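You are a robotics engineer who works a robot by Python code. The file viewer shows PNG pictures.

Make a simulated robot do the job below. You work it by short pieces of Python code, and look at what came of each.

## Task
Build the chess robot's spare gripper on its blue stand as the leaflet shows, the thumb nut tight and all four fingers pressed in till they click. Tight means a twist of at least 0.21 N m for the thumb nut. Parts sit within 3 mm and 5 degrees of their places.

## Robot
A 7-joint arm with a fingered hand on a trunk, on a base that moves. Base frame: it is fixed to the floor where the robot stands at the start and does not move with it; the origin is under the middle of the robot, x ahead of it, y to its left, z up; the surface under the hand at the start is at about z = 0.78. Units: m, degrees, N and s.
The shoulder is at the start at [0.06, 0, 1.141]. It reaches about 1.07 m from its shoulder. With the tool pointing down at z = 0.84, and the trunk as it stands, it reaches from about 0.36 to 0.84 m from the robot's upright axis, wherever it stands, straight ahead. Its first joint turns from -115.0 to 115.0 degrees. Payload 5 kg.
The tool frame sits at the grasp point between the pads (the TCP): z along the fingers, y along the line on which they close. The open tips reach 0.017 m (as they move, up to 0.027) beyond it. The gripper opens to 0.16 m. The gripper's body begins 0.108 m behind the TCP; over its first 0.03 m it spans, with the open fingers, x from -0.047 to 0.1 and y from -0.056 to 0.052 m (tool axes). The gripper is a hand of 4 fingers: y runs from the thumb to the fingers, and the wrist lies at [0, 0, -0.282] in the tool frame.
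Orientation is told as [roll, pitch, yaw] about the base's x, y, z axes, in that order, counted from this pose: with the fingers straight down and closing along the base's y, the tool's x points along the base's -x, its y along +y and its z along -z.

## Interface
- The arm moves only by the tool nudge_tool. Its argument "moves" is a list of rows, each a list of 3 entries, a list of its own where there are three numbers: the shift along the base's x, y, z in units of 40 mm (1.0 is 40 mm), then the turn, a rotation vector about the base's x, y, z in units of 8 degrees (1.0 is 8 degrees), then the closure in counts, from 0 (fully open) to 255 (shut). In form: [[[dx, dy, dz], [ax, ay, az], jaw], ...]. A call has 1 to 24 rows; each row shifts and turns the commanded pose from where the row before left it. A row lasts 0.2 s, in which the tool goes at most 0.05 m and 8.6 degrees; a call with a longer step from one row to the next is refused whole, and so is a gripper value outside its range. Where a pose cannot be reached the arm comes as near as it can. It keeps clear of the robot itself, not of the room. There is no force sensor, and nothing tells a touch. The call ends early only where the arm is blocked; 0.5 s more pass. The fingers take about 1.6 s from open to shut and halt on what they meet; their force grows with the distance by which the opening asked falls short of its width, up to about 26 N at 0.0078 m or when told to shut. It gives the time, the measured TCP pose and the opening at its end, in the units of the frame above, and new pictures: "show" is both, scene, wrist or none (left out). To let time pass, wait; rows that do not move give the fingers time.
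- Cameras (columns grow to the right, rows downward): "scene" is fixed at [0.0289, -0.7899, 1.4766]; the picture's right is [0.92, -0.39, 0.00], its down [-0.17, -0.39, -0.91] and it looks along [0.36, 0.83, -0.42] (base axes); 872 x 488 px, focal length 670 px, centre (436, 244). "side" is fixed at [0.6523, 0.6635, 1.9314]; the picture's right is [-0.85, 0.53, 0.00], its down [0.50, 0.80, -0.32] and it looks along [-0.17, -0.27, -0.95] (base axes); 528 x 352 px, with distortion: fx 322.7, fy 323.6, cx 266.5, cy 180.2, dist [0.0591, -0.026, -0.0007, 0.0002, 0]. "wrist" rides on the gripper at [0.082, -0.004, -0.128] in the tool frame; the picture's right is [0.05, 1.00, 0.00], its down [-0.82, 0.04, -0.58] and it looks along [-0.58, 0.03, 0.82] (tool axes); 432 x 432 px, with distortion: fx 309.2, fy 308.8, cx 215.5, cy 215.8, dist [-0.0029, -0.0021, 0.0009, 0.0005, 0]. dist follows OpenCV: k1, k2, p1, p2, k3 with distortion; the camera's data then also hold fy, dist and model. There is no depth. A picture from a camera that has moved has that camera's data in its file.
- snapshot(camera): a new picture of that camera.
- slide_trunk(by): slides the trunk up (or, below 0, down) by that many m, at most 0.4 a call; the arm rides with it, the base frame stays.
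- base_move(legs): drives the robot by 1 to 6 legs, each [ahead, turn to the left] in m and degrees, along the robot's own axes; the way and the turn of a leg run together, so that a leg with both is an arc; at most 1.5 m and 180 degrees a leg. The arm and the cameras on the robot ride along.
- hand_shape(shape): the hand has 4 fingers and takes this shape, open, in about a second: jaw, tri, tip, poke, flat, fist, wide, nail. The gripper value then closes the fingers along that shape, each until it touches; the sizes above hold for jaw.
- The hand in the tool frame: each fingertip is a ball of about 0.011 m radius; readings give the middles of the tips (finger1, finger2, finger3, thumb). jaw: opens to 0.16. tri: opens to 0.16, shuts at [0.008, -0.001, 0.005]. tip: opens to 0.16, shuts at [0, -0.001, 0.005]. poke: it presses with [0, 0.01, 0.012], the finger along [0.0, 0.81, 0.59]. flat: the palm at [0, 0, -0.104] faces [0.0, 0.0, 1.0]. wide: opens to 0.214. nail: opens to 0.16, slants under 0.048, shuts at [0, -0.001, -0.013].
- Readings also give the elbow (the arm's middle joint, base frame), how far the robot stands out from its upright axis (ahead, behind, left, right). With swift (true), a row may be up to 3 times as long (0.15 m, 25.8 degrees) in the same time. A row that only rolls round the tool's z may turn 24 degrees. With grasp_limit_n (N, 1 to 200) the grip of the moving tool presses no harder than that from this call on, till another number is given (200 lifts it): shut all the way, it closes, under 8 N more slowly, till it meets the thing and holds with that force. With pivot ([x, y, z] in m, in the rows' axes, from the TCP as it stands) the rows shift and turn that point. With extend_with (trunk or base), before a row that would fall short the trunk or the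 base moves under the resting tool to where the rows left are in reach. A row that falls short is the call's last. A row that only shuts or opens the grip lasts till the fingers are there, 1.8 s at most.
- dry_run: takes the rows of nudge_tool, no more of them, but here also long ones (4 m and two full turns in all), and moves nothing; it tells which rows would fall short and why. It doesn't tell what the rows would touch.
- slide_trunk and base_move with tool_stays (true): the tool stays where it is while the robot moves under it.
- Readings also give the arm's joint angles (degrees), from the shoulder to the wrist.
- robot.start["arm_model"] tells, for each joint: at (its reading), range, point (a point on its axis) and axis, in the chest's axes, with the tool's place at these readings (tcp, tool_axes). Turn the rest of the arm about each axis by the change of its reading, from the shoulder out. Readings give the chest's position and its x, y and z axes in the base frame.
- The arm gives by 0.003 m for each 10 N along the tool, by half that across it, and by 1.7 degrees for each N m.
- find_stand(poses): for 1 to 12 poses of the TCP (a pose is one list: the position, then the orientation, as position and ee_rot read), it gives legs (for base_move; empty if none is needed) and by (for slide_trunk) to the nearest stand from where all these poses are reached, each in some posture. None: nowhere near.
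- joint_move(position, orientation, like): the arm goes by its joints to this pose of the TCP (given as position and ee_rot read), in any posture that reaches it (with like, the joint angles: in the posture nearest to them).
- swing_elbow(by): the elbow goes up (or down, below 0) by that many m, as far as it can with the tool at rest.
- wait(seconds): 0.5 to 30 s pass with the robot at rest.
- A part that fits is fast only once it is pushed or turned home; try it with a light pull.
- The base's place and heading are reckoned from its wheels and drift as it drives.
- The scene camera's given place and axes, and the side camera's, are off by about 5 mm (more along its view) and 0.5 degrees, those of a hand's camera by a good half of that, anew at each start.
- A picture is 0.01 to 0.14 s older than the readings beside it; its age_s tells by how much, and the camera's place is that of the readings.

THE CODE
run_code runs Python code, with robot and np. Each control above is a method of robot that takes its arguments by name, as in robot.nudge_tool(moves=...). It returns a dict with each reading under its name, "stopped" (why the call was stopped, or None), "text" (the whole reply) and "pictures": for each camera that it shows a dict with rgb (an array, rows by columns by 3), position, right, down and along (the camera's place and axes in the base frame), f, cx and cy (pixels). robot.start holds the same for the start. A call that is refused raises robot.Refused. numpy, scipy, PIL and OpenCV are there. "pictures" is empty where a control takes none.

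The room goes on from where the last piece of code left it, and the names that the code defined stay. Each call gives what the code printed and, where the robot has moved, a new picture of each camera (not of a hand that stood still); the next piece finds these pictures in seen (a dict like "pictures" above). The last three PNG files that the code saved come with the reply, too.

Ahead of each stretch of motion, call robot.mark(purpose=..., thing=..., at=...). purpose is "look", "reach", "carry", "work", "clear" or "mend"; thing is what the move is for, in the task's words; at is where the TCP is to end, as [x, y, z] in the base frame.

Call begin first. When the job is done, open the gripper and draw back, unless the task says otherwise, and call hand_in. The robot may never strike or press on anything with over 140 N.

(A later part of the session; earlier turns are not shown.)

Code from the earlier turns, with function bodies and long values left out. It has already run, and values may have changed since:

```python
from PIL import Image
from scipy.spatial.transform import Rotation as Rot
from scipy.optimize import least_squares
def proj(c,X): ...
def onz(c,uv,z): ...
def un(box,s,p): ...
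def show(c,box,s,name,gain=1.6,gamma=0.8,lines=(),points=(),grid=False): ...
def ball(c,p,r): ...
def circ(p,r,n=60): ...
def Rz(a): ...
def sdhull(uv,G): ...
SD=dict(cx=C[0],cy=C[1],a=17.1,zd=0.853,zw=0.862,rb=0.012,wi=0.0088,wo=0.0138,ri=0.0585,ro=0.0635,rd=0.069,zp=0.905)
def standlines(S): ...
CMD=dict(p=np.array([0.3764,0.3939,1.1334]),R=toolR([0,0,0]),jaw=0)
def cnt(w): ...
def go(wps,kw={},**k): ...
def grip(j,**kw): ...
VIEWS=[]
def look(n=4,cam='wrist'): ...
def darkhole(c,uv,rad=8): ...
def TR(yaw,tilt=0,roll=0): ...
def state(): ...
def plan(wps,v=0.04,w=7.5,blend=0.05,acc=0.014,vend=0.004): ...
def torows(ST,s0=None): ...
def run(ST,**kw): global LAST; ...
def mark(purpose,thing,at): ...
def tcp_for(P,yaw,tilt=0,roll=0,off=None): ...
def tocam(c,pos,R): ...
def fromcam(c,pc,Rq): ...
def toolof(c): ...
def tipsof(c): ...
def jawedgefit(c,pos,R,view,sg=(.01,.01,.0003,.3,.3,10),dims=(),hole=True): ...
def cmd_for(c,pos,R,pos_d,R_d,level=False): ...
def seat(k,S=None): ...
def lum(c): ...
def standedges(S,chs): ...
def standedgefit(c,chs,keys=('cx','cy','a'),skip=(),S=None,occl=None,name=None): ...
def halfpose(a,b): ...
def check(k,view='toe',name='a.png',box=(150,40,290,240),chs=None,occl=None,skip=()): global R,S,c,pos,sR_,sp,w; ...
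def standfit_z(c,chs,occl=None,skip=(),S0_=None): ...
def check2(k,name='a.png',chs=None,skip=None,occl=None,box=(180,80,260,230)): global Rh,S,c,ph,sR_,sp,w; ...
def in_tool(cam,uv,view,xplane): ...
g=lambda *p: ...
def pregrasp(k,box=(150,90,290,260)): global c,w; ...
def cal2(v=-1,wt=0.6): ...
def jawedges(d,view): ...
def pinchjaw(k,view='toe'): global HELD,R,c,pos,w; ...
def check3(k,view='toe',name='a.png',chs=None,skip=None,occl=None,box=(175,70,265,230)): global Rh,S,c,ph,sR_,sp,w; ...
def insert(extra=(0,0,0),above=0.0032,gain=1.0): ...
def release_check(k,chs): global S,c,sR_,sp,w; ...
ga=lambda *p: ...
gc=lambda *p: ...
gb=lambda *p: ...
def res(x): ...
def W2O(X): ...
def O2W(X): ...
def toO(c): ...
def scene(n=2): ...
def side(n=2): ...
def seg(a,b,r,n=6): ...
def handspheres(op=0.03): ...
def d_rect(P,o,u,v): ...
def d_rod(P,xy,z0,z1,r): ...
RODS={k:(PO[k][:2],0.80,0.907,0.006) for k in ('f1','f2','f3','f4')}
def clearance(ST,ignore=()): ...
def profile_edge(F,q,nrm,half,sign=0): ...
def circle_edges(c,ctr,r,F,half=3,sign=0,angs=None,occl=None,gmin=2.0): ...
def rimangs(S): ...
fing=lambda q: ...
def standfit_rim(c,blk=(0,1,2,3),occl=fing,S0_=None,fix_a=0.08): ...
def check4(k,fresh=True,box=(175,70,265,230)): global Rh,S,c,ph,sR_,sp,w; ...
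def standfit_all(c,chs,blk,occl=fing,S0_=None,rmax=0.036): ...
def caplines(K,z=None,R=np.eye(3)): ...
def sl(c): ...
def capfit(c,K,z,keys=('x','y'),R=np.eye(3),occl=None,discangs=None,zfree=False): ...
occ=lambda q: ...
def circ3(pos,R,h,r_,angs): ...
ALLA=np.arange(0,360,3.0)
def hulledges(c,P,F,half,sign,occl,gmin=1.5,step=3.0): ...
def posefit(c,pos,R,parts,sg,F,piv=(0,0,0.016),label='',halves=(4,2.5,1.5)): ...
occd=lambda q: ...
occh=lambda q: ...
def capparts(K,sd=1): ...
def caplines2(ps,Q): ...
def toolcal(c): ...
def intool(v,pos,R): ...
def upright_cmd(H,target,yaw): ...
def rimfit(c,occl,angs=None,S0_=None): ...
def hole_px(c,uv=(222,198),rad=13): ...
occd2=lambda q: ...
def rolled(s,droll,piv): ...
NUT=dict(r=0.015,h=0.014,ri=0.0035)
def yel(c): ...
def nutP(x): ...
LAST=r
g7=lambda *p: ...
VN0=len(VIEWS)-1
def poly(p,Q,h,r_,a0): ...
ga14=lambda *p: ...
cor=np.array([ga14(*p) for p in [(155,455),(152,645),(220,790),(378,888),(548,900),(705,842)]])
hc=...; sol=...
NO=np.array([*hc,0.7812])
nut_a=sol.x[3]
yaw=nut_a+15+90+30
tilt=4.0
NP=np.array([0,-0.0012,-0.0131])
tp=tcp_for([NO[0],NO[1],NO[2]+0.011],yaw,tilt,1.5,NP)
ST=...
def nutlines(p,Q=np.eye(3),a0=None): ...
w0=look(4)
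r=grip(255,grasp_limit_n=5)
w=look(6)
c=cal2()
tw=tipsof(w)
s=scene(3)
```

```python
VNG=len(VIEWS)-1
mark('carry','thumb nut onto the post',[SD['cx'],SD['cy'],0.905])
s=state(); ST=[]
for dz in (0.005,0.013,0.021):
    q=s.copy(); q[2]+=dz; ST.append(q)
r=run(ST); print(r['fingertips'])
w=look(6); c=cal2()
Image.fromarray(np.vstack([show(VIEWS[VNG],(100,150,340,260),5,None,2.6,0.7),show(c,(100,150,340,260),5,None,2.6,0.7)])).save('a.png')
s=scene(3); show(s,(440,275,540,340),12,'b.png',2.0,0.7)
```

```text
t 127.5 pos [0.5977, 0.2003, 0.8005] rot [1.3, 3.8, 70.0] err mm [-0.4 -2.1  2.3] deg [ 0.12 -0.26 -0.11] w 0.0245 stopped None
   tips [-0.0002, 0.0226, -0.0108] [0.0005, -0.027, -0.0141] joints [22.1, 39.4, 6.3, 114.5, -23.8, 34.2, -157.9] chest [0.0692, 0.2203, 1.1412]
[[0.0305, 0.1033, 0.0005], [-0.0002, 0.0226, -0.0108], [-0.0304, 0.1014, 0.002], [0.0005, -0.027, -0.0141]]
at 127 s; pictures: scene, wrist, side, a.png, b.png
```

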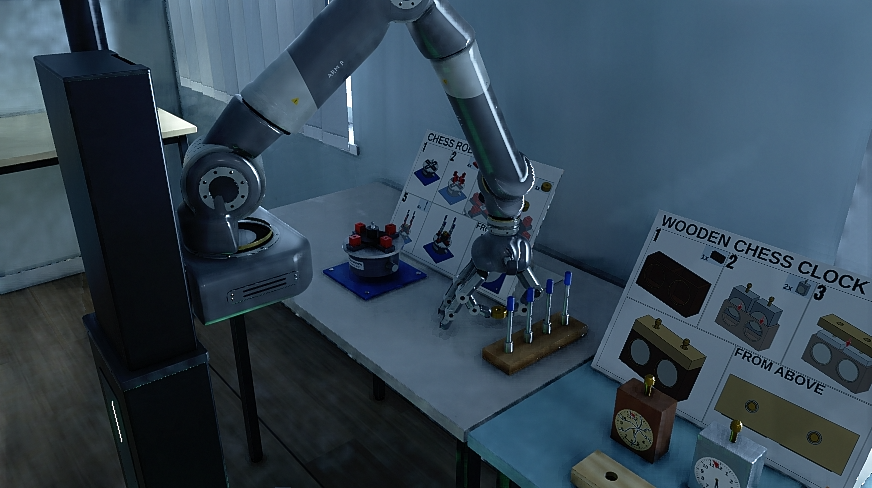

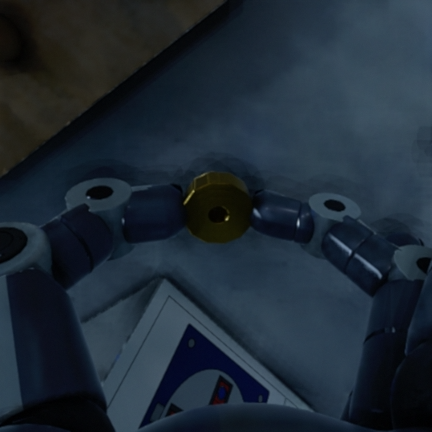

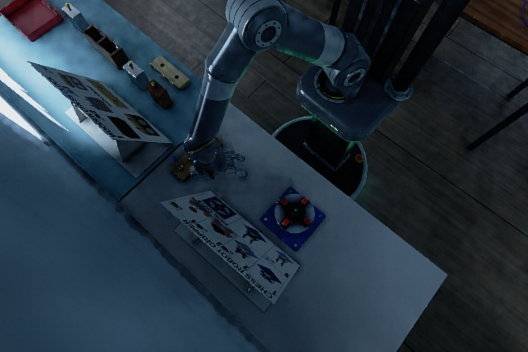

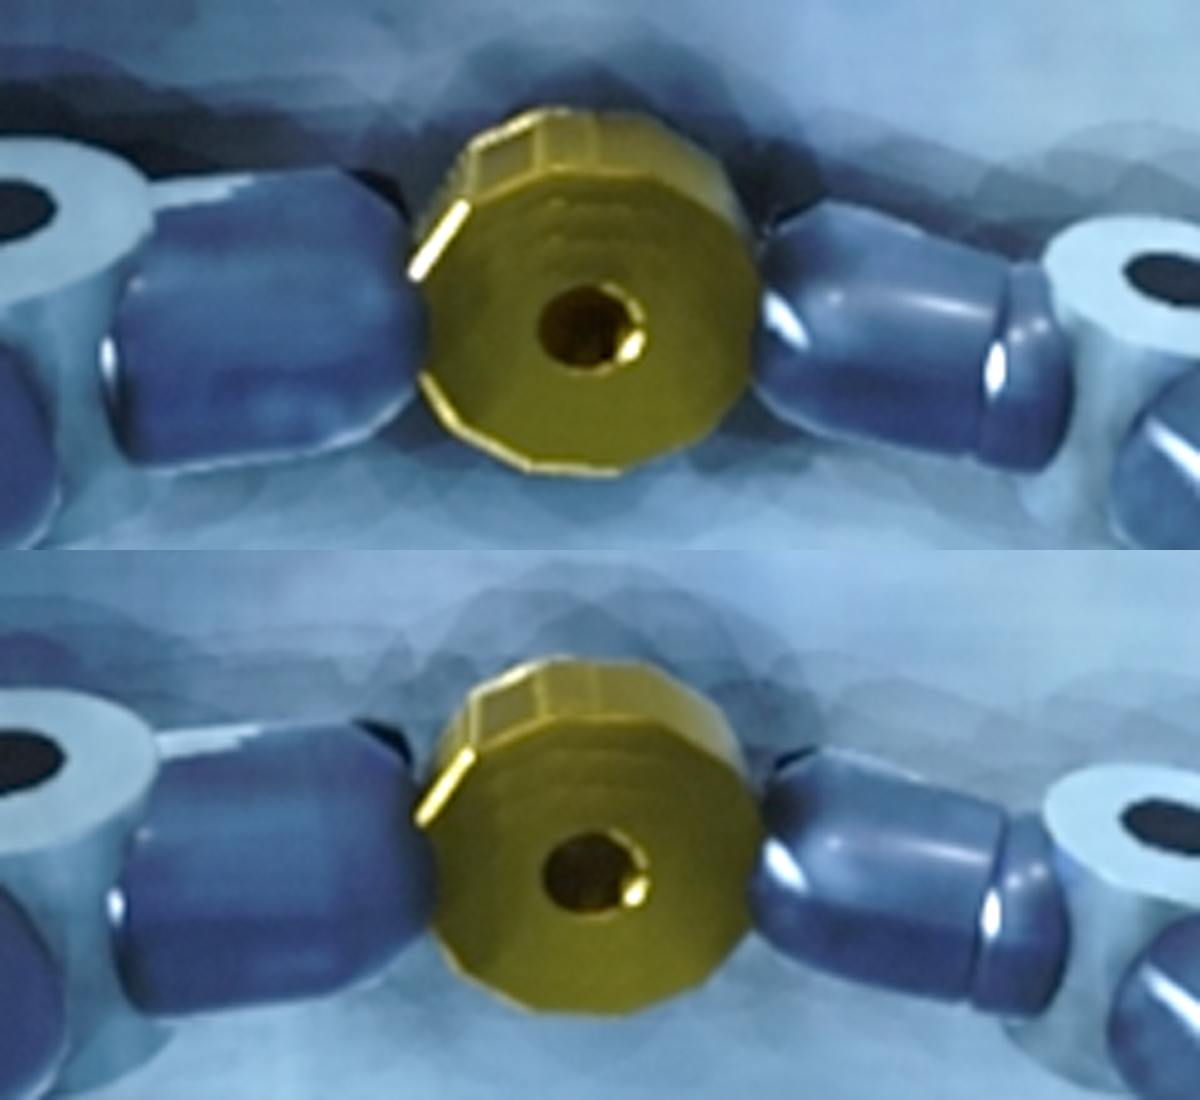

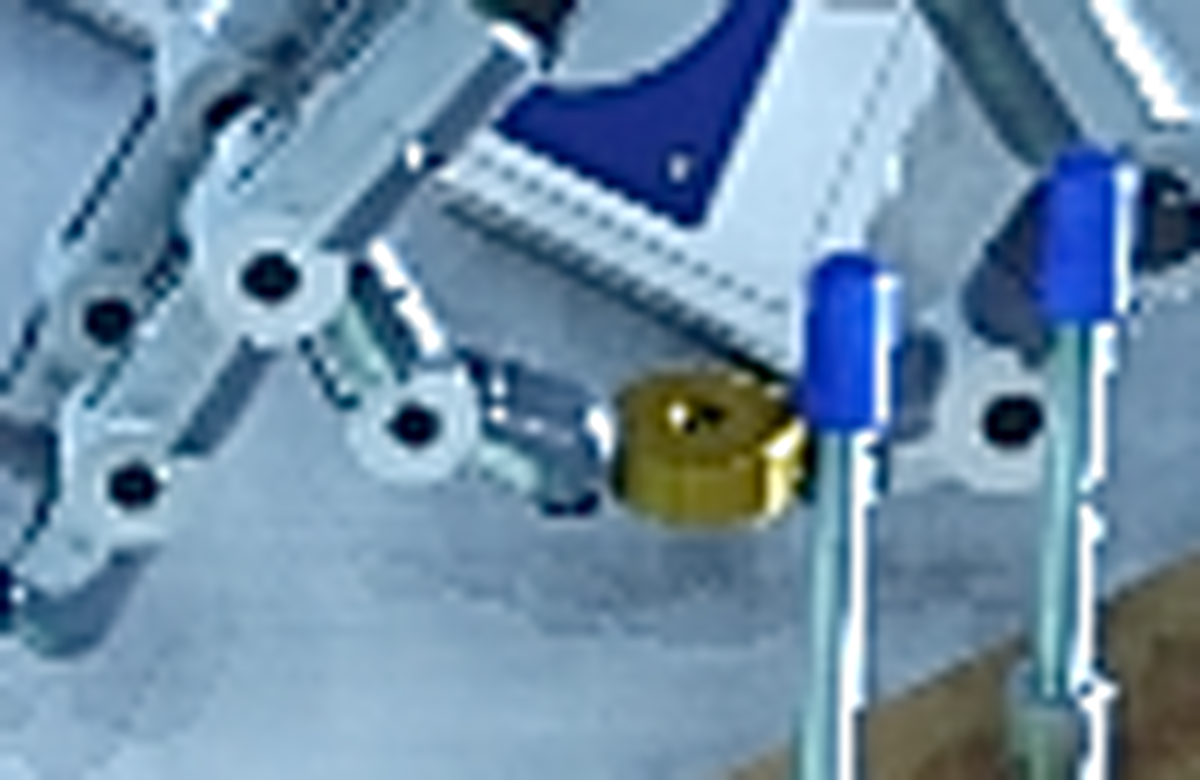

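```python
wA=w
r=robot.wait(seconds=3); LAST=r; print(r['width'],r['fingertips'])
w=look(6); c=cal2()
Image.fromarray(np.vstack([show(wA,(140,155,300,255),6,None,2.6,0.7),show(c,(140,155,300,255),6,None,2.6,0.7)])).save('a.png')
print(darkhole(wA,(218,214),14),darkhole(w,(218,214),14))
```

```text
0.0245 [[0.0302, 0.1018, 0.0022], [-0.0002, 0.0226, -0.0108], [-0.0302, 0.1, 0.0018], [0.0005, -0.027, -0.0141]]
(array([216.6865, 214.0393]), np.float64(8.201187653727729)) (array([216.6861, 214.0135]), np.float64(8.219515483930271))
at 130 s; pictures: scene, wrist, side, a.png
```

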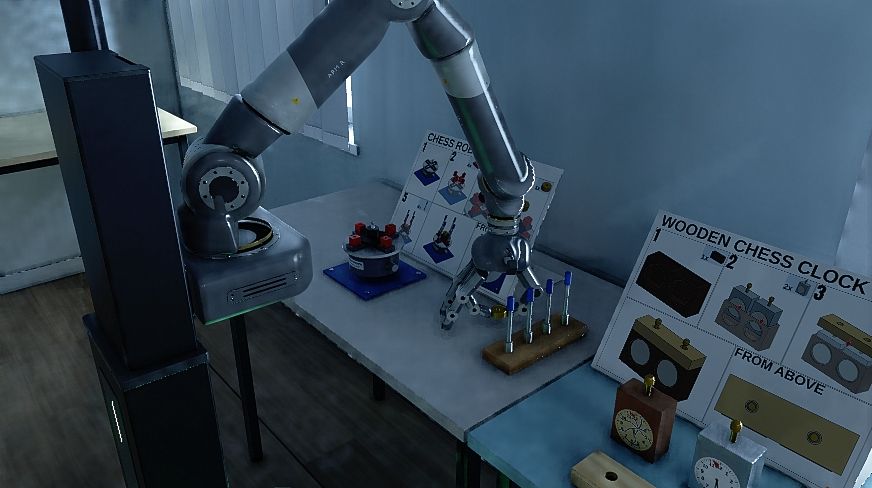

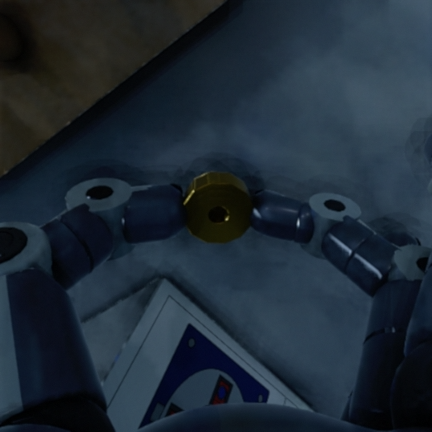

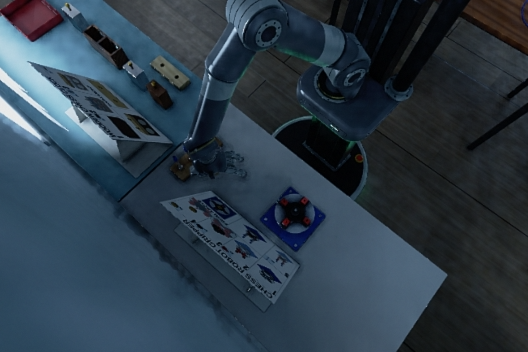

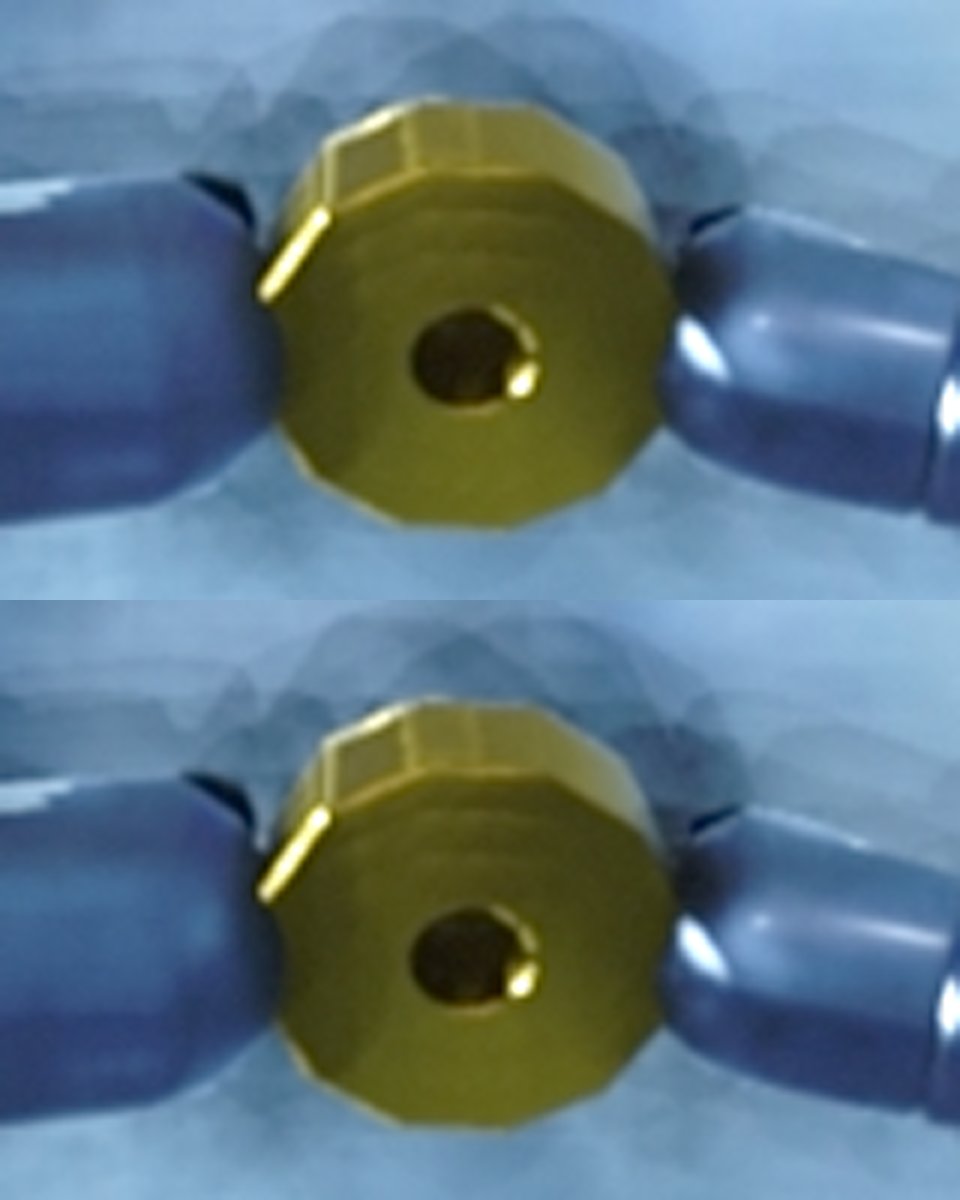

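```python
occn=lambda q: (200<q[1]<232 and (q[0]<195 or q[0]>243))
def nutparts(a0,R_=0.0163,h=0.0122,ri=0.0041):
    return [(lambda p,Q:np.vstack([poly(p,Q,0.0004,R_,a0),poly(p,Q,h-0.0004,R_,a0)]),-1,occn,1.0)]
def yel2(c):
    im=c['rgb'].astype(float); return (0.5*(im[...,0]+im[...,1])-im[...,2]*0.85)
def nutedges(c,p,Q,a0,R_,h,half=2.5,occl=occn):
    """edge points: silhouette (yellowness), rim between the top and the sides (brightness), hole"""
    P=np.vstack([poly(p,Q,0,R_,a0),poly(p,Q,h,R_,a0)])
    U=hulledges(c,P,yel2(c),half,-1,occl,gmin=1.0,step=1.5)
    E=circle_edges(c,p+Q@[0,0,h],0.0041,sl(dict(rgb=np.minimum(c['rgb'],np.median(c['rgb'][205:225,200:206],(0,1))*1.05))),half=half,sign=1,angs=np.arange(0,360,10),gmin=1.5)
    return U,np.array([e[1] for e in E])
# size from the two views on the table
vs=[VN0,VNG-2,VNG-1]; cs=[cal2(v) for v in vs]
x=np.r_[NO,0.0163,0.0122,nut_a,0.0041,np.zeros(9)]
for half in (4,2,1.5):
    ob=[nutedges(cc,x[:3]+x[7+3*i:10+3*i],np.eye(3),x[5],x[3],x[4],half,None) for i,cc in enumerate(cs)]
    def res(x):
        out=[]
        for i,(cc,(U,V)) in enumerate(zip(cs,ob)):
            p=x[:3]+x[7+3*i:10+3*i]
            out.append(sdhull(proj(cc,np.vstack([poly(p,np.eye(3),0,x[3],x[5]),poly(p,np.eye(3),x[4],x[3],x[5])])),U)/0.7)
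            out.append(sdhull(proj(cc,circ3(p,np.eye(3),x[4],x[6],ALLA)),V)/0.7)
        return np.r_[np.concatenate(out),x[7:]/0.0005]
    sol=least_squares(res,x,x_scale=np.r_[[.001]*5,2,[.001]*10],loss='cauchy'); x=sol.x
print(x[:7],(x[7:]*1000).round(1),np.sqrt(np.diag(np.linalg.inv(sol.jac.T@sol.jac)))[:7])
NX=x.copy()
Image.fromarray(np.hstack([show(cc,np.r_[proj(cc,x[:3]+[0,0,.007])[0]-45,proj(cc,x[:3]+[0,0,.007])[0]+45].round(),5,None,2.4,0.7,lines=[poly(x[:3]+x[7+3*i:10+3*i],np.eye(3),hh,x[3],x[5]) for hh in (0,x[4])]+[circ(x[:3]+x[7+3*i:10+3*i]+[0,0,x[4]],x[6])])[:445,:445] for i,cc in enumerate(cs)])).save('a.png')
```

```text
[  0.5995   0.2027   0.7839   0.0162   0.0115 -67.128    0.004 ] [ 0.3 -0.6  0.2  0.   0.1  0.1 -0.5  0.2 -0.6] [0.0006 0.0011 0.0023 0.0002 0.0003 0.5919 0.0001]
at 130 s; pictures: a.png
```

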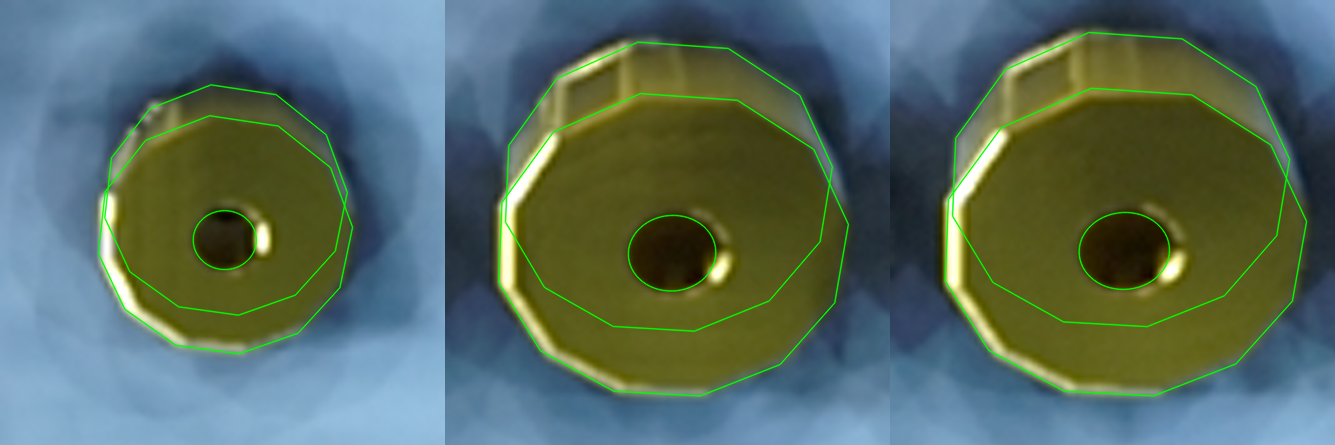

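```python
x=NX.copy(); cs=[cal2(v) for v in vs]
ob=[nutedges(cc,x[:3]+x[7+3*i:10+3*i],np.eye(3),x[5],x[3],x[4],1.5,None) for i,cc in enumerate(cs)]
sol=least_squares(lambda x:np.r_[res(x),(x[2]-0.7818)/0.0002],x,x_scale=np.r_[[.001]*5,2,[.001]*10],loss='linear'); x=sol.x; print(x[:7])
NR,NH,NA,NRI=x[3],x[4],x[5],x[6]
def nutfit(c,p,Q,sg=(.002,.002,.0005,4,4,6),label=''):
    sg=np.array(sg); ax=Rz(c['cmd']['yaw']); piv=np.array([0,0,0.009]); x=np.zeros(6)
    def model(x):
        q=x*sg; Q2=Rot.from_rotvec(ax@np.radians(q[3:])).as_matrix()@Q
        return p+Q@piv+ax@q[:3]-Q2@piv,Q2
    for half in (4,2,1.5):
        U,V=nutedges(c,*model(x),NA,NR,NH,half)
        def res(x):
            p2,Q2=model(x)
            return np.r_[sdhull(proj(c,np.vstack([poly(p2,Q2,0,NR,NA),poly(p2,Q2,NH,NR,NA)])),U)/0.7,sdhull(proj(c,circ3(p2,Q2,NH,NRI,ALLA)),V)/0.7,x]
        sol=least_squares(res,x,loss='cauchy'); x=sol.x
    p2,Q2=model(x); print(label,'shift',(x[:3]*sg[:3]*1000).round(2),'turn',(x[3:]*sg[3:]).round(2),'axis',np.degrees(ax.T@Q2[:,2])[:2].round(2),len(U),len(V))
    return p2,Q2
def nutl(p,Q): return [poly(p,Q,0,NR,NA),poly(p,Q,NH,NR,NA),circ3(p,Q,NH,NRI,np.arange(0,361,10))]
cg=cal2(VNG); p0,Q0=nutfit(cg,x[:3]+x[13:16],np.eye(3),sg=(.003,.003,.0002,.1,.1,6),label='on table')
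HELDN=tocam(cg,p0,Q0)
p1,Q1=nutfit(c,*fromcam(c,*HELDN),label='lifted'); HELDN=tocam(c,p1,Q1); HN=intool(-1,p1,Q1); print(HN[0])
Image.fromarray(np.hstack([show(cg,(165,160,275,255),6,None,2.6,0.7,lines=nutl(p0,Q0)),show(c,(165,160,275,255),6,None,2.6,0.7,lines=nutl(p1,Q1))])).save('a.png')
s=scene(4); show(s,(475,295,520,335),20,'b.png',2.0,0.7,lines=nutl(p1,Q1))
g_=upright_cmd(HN,[SD['cx'],SD['cy']-0.0003,SD['zp']+0.005],107); print(g_)
```

```text
[  0.5997   0.2032   0.7818   0.0162   0.0123 -68.0892   0.004 ]
on table shift [ 0.25 -2.07 -0.18] turn [-0.   -2.86 -1.2 ] axis [-2.86  0.03] 108 36
lifted shift [ 0.11  0.44 -1.02] turn [0.18 1.25 0.48] axis [-1.59  0.03] 107 36
[-0.0018 -0.0018 -0.0027]
{'p': array([0.4431, 0.4966, 0.9121]), 'yaw': 107, 'tilt': np.float64(5.483170373329404), 'roll': np.float64(1.3382110284636457)}
at 130 s; pictures: a.png, b.png
```

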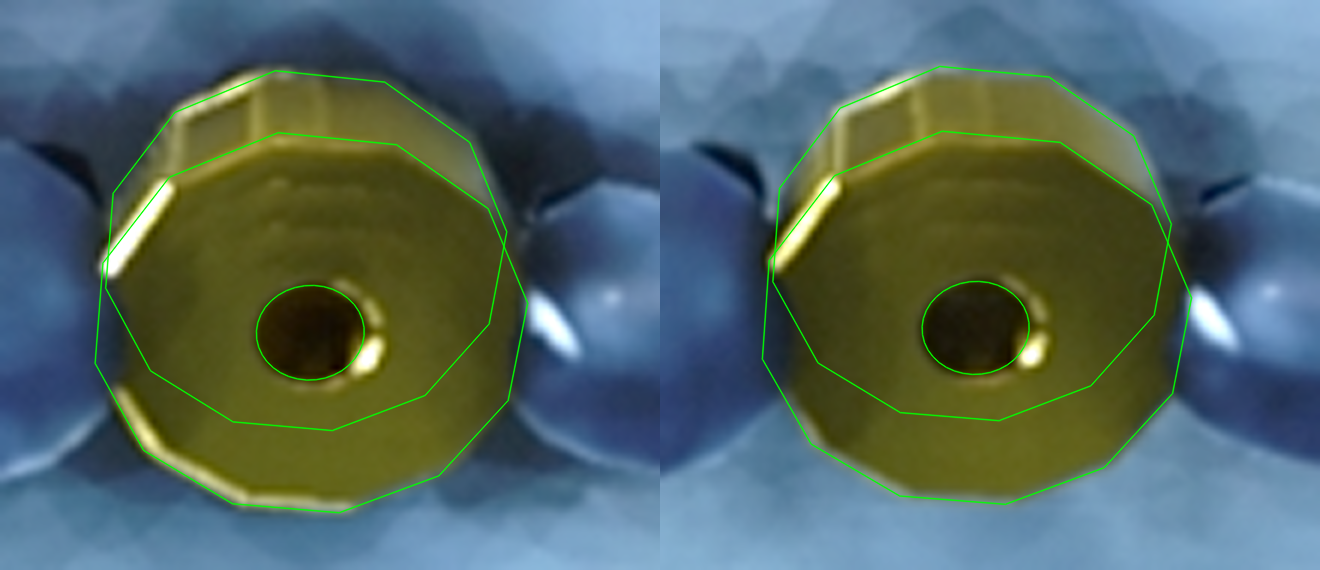

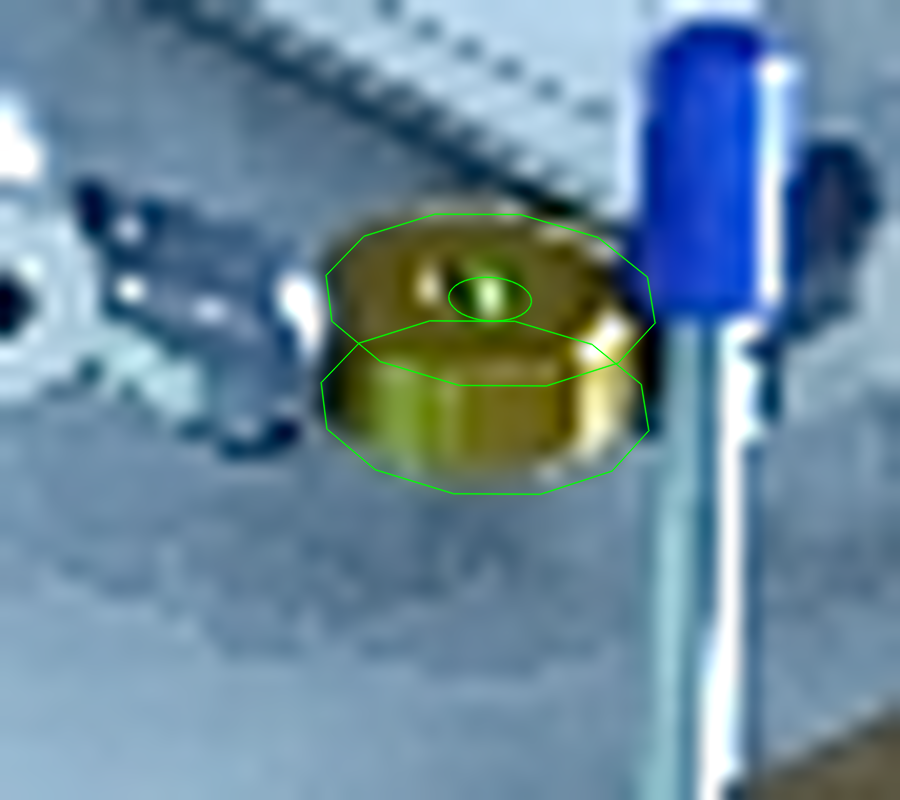

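```python
import inspect
print(state())
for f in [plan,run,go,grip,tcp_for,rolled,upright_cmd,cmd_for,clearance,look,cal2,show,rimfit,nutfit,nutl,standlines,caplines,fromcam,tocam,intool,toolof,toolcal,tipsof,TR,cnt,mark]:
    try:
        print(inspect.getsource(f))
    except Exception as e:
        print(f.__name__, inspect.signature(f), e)
```

```text
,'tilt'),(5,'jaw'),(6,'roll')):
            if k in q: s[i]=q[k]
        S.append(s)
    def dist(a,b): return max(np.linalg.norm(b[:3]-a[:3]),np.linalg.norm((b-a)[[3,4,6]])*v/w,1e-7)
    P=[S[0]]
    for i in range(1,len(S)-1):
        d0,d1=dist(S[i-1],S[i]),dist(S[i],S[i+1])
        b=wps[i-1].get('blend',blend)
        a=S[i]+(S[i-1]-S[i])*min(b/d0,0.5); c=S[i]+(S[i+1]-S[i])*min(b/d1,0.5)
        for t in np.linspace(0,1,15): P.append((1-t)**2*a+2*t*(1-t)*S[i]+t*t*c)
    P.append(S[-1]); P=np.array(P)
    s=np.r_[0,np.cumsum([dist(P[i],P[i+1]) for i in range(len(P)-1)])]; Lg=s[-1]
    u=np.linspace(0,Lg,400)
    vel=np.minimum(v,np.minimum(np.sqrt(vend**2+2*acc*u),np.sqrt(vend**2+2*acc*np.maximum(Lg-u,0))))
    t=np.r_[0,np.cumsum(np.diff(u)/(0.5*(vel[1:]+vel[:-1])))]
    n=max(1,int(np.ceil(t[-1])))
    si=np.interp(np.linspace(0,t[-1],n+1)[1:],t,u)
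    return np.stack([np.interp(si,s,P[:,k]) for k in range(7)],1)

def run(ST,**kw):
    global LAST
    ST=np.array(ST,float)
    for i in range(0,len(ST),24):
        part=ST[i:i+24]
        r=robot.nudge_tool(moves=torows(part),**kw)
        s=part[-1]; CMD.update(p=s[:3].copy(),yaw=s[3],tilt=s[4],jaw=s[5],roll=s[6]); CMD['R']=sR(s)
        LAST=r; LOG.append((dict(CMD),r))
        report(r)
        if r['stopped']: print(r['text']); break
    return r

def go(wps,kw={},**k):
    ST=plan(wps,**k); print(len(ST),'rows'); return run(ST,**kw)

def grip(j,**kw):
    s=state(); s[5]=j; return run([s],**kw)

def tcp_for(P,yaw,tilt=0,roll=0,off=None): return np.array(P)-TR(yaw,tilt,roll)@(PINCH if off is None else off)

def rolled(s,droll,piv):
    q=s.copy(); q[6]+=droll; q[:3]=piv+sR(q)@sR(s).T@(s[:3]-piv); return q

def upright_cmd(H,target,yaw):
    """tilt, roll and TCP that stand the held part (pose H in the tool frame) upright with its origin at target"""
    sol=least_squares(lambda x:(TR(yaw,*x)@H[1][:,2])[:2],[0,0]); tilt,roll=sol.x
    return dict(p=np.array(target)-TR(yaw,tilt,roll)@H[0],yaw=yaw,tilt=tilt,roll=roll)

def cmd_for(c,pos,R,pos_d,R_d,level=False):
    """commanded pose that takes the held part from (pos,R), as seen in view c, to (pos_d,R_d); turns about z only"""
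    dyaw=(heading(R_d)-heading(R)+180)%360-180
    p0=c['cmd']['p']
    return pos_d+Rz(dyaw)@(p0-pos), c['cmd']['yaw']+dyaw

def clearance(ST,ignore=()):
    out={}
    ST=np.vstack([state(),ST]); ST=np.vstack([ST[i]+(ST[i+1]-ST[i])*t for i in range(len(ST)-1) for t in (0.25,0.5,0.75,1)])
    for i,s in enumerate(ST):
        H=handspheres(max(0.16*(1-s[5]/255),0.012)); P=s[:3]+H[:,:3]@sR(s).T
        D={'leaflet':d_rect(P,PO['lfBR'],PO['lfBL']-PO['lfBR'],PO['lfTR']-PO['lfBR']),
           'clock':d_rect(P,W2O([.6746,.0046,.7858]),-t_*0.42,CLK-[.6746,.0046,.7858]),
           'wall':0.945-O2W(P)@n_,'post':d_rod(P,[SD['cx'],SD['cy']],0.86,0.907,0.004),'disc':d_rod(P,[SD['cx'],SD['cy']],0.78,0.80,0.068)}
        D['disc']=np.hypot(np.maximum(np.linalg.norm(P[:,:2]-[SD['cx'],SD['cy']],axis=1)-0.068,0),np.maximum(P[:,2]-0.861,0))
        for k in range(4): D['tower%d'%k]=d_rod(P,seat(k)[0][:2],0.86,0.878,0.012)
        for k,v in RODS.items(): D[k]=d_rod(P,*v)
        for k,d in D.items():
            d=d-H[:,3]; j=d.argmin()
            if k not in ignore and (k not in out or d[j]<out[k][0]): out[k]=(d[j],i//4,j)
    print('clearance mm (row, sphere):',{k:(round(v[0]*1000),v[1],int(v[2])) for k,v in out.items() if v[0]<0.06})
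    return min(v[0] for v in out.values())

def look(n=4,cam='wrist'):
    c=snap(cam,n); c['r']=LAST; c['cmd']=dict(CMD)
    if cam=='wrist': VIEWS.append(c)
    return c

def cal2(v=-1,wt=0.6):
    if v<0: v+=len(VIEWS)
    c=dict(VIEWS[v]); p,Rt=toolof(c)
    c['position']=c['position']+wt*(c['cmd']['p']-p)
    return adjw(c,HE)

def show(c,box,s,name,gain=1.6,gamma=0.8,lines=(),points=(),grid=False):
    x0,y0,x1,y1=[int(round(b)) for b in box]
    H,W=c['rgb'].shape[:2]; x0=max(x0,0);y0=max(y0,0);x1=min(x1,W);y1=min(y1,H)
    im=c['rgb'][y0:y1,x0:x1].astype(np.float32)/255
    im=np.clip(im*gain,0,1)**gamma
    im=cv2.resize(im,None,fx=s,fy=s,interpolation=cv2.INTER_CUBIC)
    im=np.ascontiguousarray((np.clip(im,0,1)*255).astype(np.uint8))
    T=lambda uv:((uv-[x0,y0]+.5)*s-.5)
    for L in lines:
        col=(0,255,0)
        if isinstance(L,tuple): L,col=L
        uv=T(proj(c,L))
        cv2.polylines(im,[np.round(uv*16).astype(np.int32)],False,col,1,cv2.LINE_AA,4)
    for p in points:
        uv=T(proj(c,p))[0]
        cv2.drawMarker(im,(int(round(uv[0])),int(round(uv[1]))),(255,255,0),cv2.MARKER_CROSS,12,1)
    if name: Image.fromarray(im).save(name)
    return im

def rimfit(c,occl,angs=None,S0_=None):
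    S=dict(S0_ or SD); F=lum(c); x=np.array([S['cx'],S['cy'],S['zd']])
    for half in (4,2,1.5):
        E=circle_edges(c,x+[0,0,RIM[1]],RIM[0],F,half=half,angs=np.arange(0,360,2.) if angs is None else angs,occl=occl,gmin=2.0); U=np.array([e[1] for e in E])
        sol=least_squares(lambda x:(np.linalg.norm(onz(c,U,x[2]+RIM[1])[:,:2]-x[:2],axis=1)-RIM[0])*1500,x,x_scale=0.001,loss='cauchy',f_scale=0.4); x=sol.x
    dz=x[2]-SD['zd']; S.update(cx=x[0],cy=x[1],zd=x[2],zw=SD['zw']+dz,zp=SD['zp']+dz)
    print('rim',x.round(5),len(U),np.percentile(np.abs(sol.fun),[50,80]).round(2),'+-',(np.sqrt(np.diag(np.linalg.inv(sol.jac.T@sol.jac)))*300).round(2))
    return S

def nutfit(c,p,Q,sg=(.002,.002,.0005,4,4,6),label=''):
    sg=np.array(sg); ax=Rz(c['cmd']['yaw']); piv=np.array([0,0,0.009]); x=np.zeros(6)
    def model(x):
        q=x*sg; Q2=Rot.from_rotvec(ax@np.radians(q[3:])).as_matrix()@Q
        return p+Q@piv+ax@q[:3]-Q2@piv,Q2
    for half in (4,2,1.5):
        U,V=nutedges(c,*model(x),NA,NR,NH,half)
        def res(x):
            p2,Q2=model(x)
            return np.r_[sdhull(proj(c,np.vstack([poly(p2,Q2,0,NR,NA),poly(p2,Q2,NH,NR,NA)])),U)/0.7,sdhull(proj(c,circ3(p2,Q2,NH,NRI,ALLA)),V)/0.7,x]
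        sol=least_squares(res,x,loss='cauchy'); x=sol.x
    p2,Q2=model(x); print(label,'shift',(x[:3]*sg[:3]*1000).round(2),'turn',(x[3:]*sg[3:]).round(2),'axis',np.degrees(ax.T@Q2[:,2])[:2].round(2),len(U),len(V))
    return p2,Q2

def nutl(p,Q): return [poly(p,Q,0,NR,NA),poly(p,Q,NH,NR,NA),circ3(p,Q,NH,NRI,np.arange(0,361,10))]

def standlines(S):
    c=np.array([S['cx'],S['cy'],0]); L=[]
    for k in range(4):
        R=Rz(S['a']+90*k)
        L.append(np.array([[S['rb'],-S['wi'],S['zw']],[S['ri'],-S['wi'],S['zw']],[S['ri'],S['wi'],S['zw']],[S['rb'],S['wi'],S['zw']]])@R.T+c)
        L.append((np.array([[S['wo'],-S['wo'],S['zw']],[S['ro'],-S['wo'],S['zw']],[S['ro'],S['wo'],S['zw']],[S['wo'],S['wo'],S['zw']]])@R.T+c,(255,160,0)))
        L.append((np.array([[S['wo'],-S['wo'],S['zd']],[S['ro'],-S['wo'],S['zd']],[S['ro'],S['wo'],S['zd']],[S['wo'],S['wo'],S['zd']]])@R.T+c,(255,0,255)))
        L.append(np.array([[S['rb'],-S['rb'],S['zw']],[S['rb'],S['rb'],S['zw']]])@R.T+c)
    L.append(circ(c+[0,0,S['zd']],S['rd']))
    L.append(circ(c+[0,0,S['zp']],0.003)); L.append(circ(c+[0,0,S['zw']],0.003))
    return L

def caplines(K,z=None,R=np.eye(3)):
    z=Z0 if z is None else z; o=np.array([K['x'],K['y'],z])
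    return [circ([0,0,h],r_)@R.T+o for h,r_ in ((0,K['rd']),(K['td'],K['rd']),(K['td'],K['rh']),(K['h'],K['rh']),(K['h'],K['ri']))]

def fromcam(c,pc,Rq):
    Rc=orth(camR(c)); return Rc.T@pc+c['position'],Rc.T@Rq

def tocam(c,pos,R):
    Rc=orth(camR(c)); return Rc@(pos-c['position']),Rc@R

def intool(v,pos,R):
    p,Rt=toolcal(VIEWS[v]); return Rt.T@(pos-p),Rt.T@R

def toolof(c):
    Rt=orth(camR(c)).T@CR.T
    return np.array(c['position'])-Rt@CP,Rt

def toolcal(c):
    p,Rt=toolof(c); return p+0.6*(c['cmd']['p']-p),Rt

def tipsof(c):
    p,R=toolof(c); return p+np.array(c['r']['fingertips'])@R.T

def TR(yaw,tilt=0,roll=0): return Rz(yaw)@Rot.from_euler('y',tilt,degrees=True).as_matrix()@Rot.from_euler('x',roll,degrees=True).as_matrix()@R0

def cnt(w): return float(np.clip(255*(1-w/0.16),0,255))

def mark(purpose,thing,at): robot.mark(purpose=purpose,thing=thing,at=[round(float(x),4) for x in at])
at 130 s; pictures: none, as the robot has not moved
```

```python
print(state(), LAST['position'], LAST['ee_rot'], LAST.get('opening'))
print(LAST['text'])
print(SD, HN, RODS, g_)
c=look(6); c=cal2()
p,Q=fromcam(c,*HELDN)
show(c,(116,100,316,300),4,'w.png',lines=nutl(p,Q))
s=scene(6)
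show(s,(320,150,660,400),3,'s.png')
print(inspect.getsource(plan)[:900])
```

```text
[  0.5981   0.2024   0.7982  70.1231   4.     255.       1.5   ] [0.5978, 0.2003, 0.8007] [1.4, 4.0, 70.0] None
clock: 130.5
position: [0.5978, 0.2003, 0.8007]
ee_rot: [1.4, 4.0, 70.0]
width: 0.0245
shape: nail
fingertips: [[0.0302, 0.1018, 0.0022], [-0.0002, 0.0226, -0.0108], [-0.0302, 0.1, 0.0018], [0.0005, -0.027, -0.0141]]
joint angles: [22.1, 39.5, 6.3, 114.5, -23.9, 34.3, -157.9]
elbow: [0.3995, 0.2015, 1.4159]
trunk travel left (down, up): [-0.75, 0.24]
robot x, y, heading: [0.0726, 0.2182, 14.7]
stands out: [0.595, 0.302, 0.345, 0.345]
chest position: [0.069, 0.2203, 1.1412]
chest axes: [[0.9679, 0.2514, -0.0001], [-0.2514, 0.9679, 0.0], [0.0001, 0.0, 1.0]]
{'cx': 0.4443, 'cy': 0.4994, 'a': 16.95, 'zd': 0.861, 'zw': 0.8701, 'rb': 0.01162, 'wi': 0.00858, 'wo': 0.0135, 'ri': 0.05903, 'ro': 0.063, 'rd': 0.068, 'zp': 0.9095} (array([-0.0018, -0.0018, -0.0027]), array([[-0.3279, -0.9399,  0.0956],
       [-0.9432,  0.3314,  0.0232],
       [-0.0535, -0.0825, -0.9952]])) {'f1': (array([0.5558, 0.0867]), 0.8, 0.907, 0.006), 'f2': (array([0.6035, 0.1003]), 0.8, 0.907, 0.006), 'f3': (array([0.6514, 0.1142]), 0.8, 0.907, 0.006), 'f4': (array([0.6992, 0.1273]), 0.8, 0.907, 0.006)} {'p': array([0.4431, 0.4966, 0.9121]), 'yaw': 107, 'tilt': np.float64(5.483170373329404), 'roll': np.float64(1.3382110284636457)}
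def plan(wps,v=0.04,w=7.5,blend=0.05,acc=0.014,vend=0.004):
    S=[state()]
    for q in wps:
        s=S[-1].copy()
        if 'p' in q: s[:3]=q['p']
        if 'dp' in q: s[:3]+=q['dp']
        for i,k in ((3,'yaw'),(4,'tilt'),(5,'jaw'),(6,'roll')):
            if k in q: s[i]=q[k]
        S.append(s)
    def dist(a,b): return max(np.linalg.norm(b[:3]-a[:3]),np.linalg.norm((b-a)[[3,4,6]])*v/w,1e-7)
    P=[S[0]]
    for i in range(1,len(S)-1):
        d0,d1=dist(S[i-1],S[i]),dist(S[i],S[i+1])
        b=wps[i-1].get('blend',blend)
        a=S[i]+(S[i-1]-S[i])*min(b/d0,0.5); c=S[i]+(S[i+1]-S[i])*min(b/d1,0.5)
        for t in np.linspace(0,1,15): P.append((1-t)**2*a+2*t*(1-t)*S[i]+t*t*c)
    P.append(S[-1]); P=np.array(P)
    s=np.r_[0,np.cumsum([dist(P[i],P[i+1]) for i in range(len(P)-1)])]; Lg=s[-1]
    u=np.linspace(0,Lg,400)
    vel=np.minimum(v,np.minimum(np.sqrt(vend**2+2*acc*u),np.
at 130 s; pictures: w.png, s.png
```

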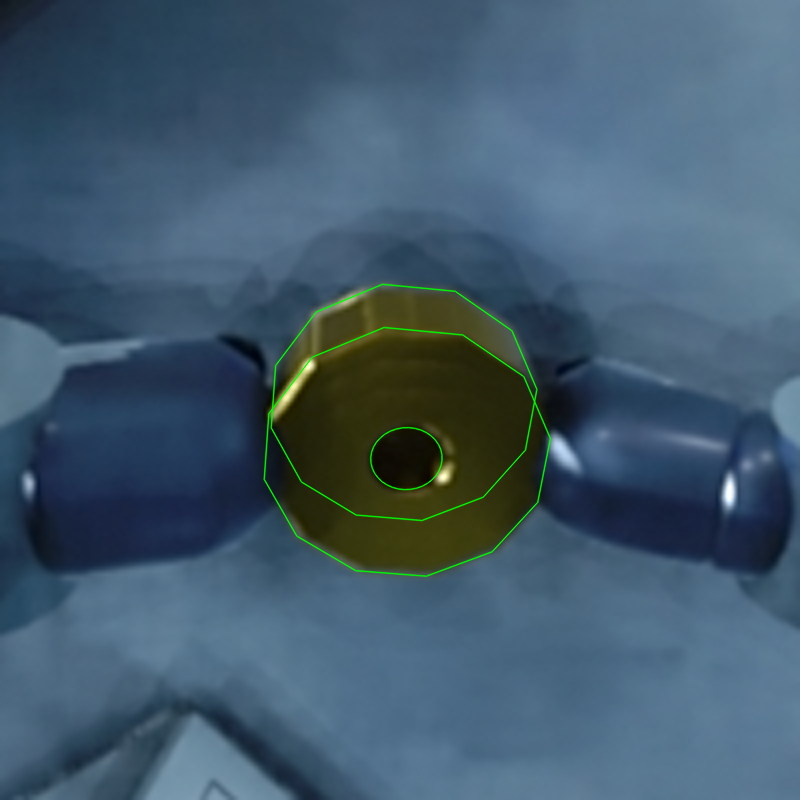

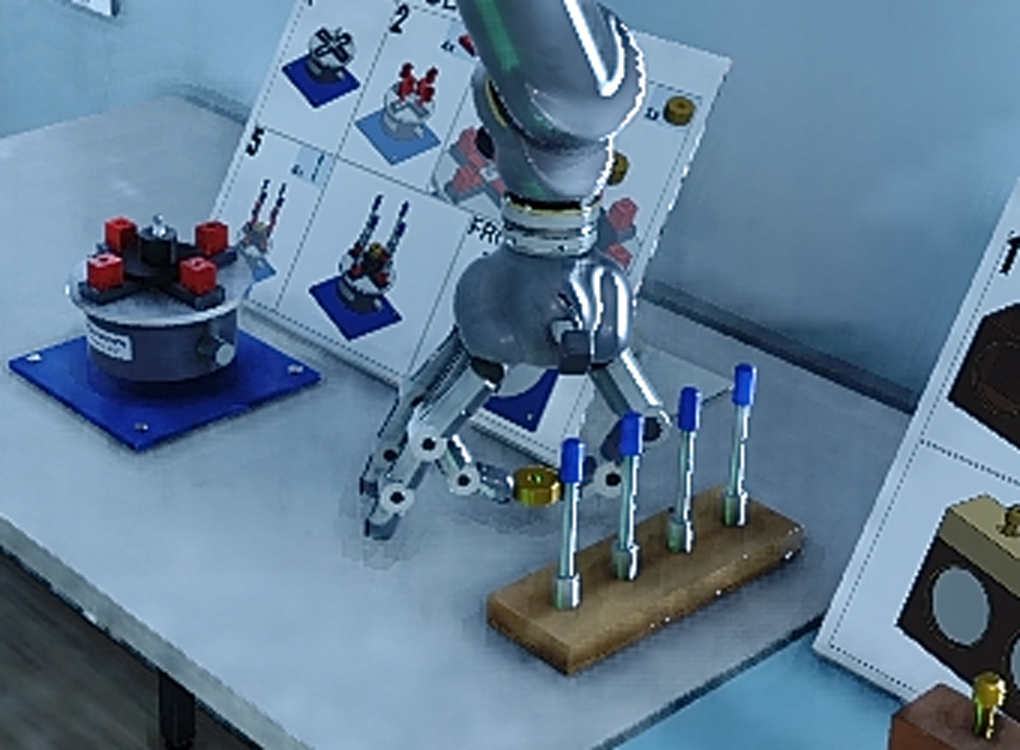

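```python
yaw,tilt,roll=107,4.3,1.3
tgt=np.array([SD['cx'],0.4991,SD['zp']+0.005])
pH=tgt-TR(yaw,tilt,roll)@HN[0]
print(pH)
s0=state()
wps=[dict(p=[s0[0]-0.004,s0[1]+0.012,0.935],blend=0.06),dict(p=pH+[0.0,-0.0,0.022],yaw=yaw,tilt=tilt,roll=roll,blend=0.02),dict(p=pH)]
ST=plan(wps,v=0.03,acc=0.008)
print(len(ST)); print(ST[:,:4].round(3))
clearance(ST)
print(robot.dry_run(moves=torows(ST))['text'])
```

```text
[0.4431 0.4967 0.912 ]
18
[[  0.598   0.203   0.806  70.123]
 [  0.597   0.204   0.822  70.123]
 [  0.597   0.207   0.846  70.123]
 [  0.596   0.209   0.875  70.123]
 [  0.593   0.216   0.904  70.669]
 [  0.584   0.233   0.926  72.716]
 [  0.57    0.259   0.934  75.895]
 [  0.556   0.285   0.935  79.333]
 [  0.542   0.311   0.935  82.777]
 [  0.528   0.338   0.935  86.222]
 [  0.514   0.364   0.934  89.666]
 [  0.5     0.39    0.934  93.111]
 [  0.486   0.417   0.934  96.555]
 [  0.472   0.443   0.934 100.   ]
 [  0.458   0.469   0.934 103.413]
 [  0.447   0.49    0.932 106.141]
 [  0.443   0.497   0.92  107.   ]
 [  0.443   0.497   0.912 107.   ]]
clearance mm (row, sphere): {'leaflet': (54, 0, 21), 'post': (1, 17, 21), 'disc': (34, 17, 36), 'tower0': (19, 17, 21), 'tower1': (37, 17, 21), 'tower2': (18, 17, 36), 'tower3': (28, 14, 36), 'f1': (23, 0, 0), 'f2': (17, 0, 0), 'f3': (48, 0, 6), 'f4': (53, 0, 12)}
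every row is in reach
fingertips at the last pose, as now bent (base frame): [[0.356, 0.439, 0.916], [0.423, 0.491, 0.924], [0.34, 0.496, 0.911], [0.47, 0.506, 0.926]]
at 130 s; pictures: scene, wrist, side
```

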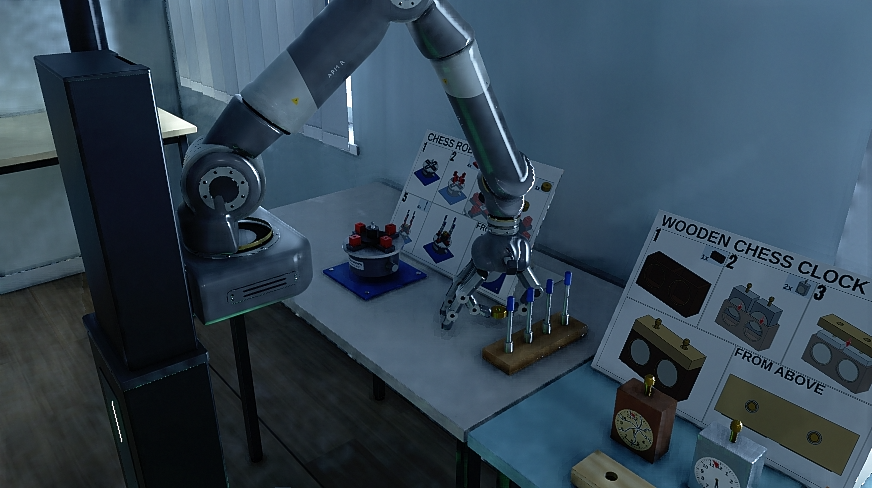

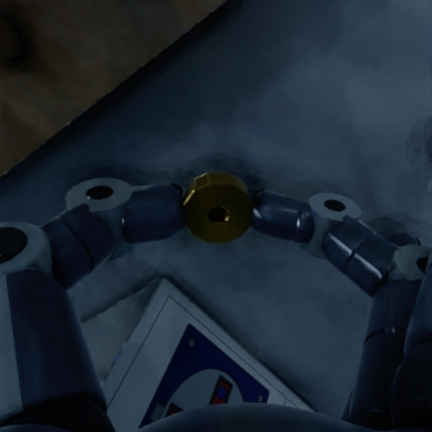

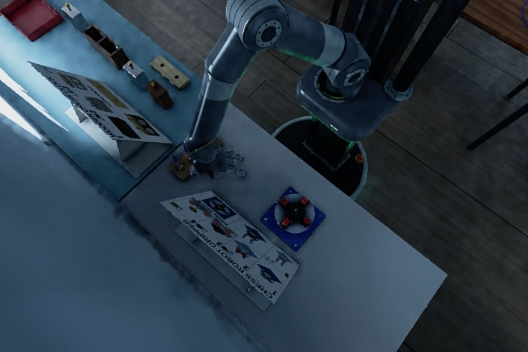

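```python
mark('carry','thumb nut onto the post',pH)
run(ST)
c=look(6); c=cal2()
p,Q=fromcam(c,*HELDN)
p,Q=nutfit(c,p,Q,label='held')
print('nut',p.round(4))
show(c,(116,100,316,300),4,'w.png',lines=nutl(p,Q))
s=scene(8)
show(s,(345,195,405,255),14,'s.png',lines=nutl(p,Q)[:2]+[circ([SD['cx'],SD['cy'],SD['zp']],0.004)])
show(s,(345,195,405,255),14,'s0.png')
```

```text
t 134.5 pos [0.4434, 0.4962, 0.9129] rot [1.2, 4.0, 106.9] err mm [ 0.3 -0.5  0.9] deg [ 0.32 -0.01 -0.09] w 0.0245 stopped None
   tips [-0.0002, 0.0226, -0.0108] [0.0005, -0.027, -0.0141] joints [-2.8, 21.6, 27.1, 125.5, -32.1, 46.3, -149.8] chest [0.0688, 0.2203, 1.1412]
held shift [ 0.29  0.19 -0.51] turn [-2.13 -0.14  0.56] axis [-1.65  2.28] 106 36
nut [0.4447 0.4996 0.9138]
at 135 s; pictures: scene, wrist, side, w.png, s.png, s0.png
```

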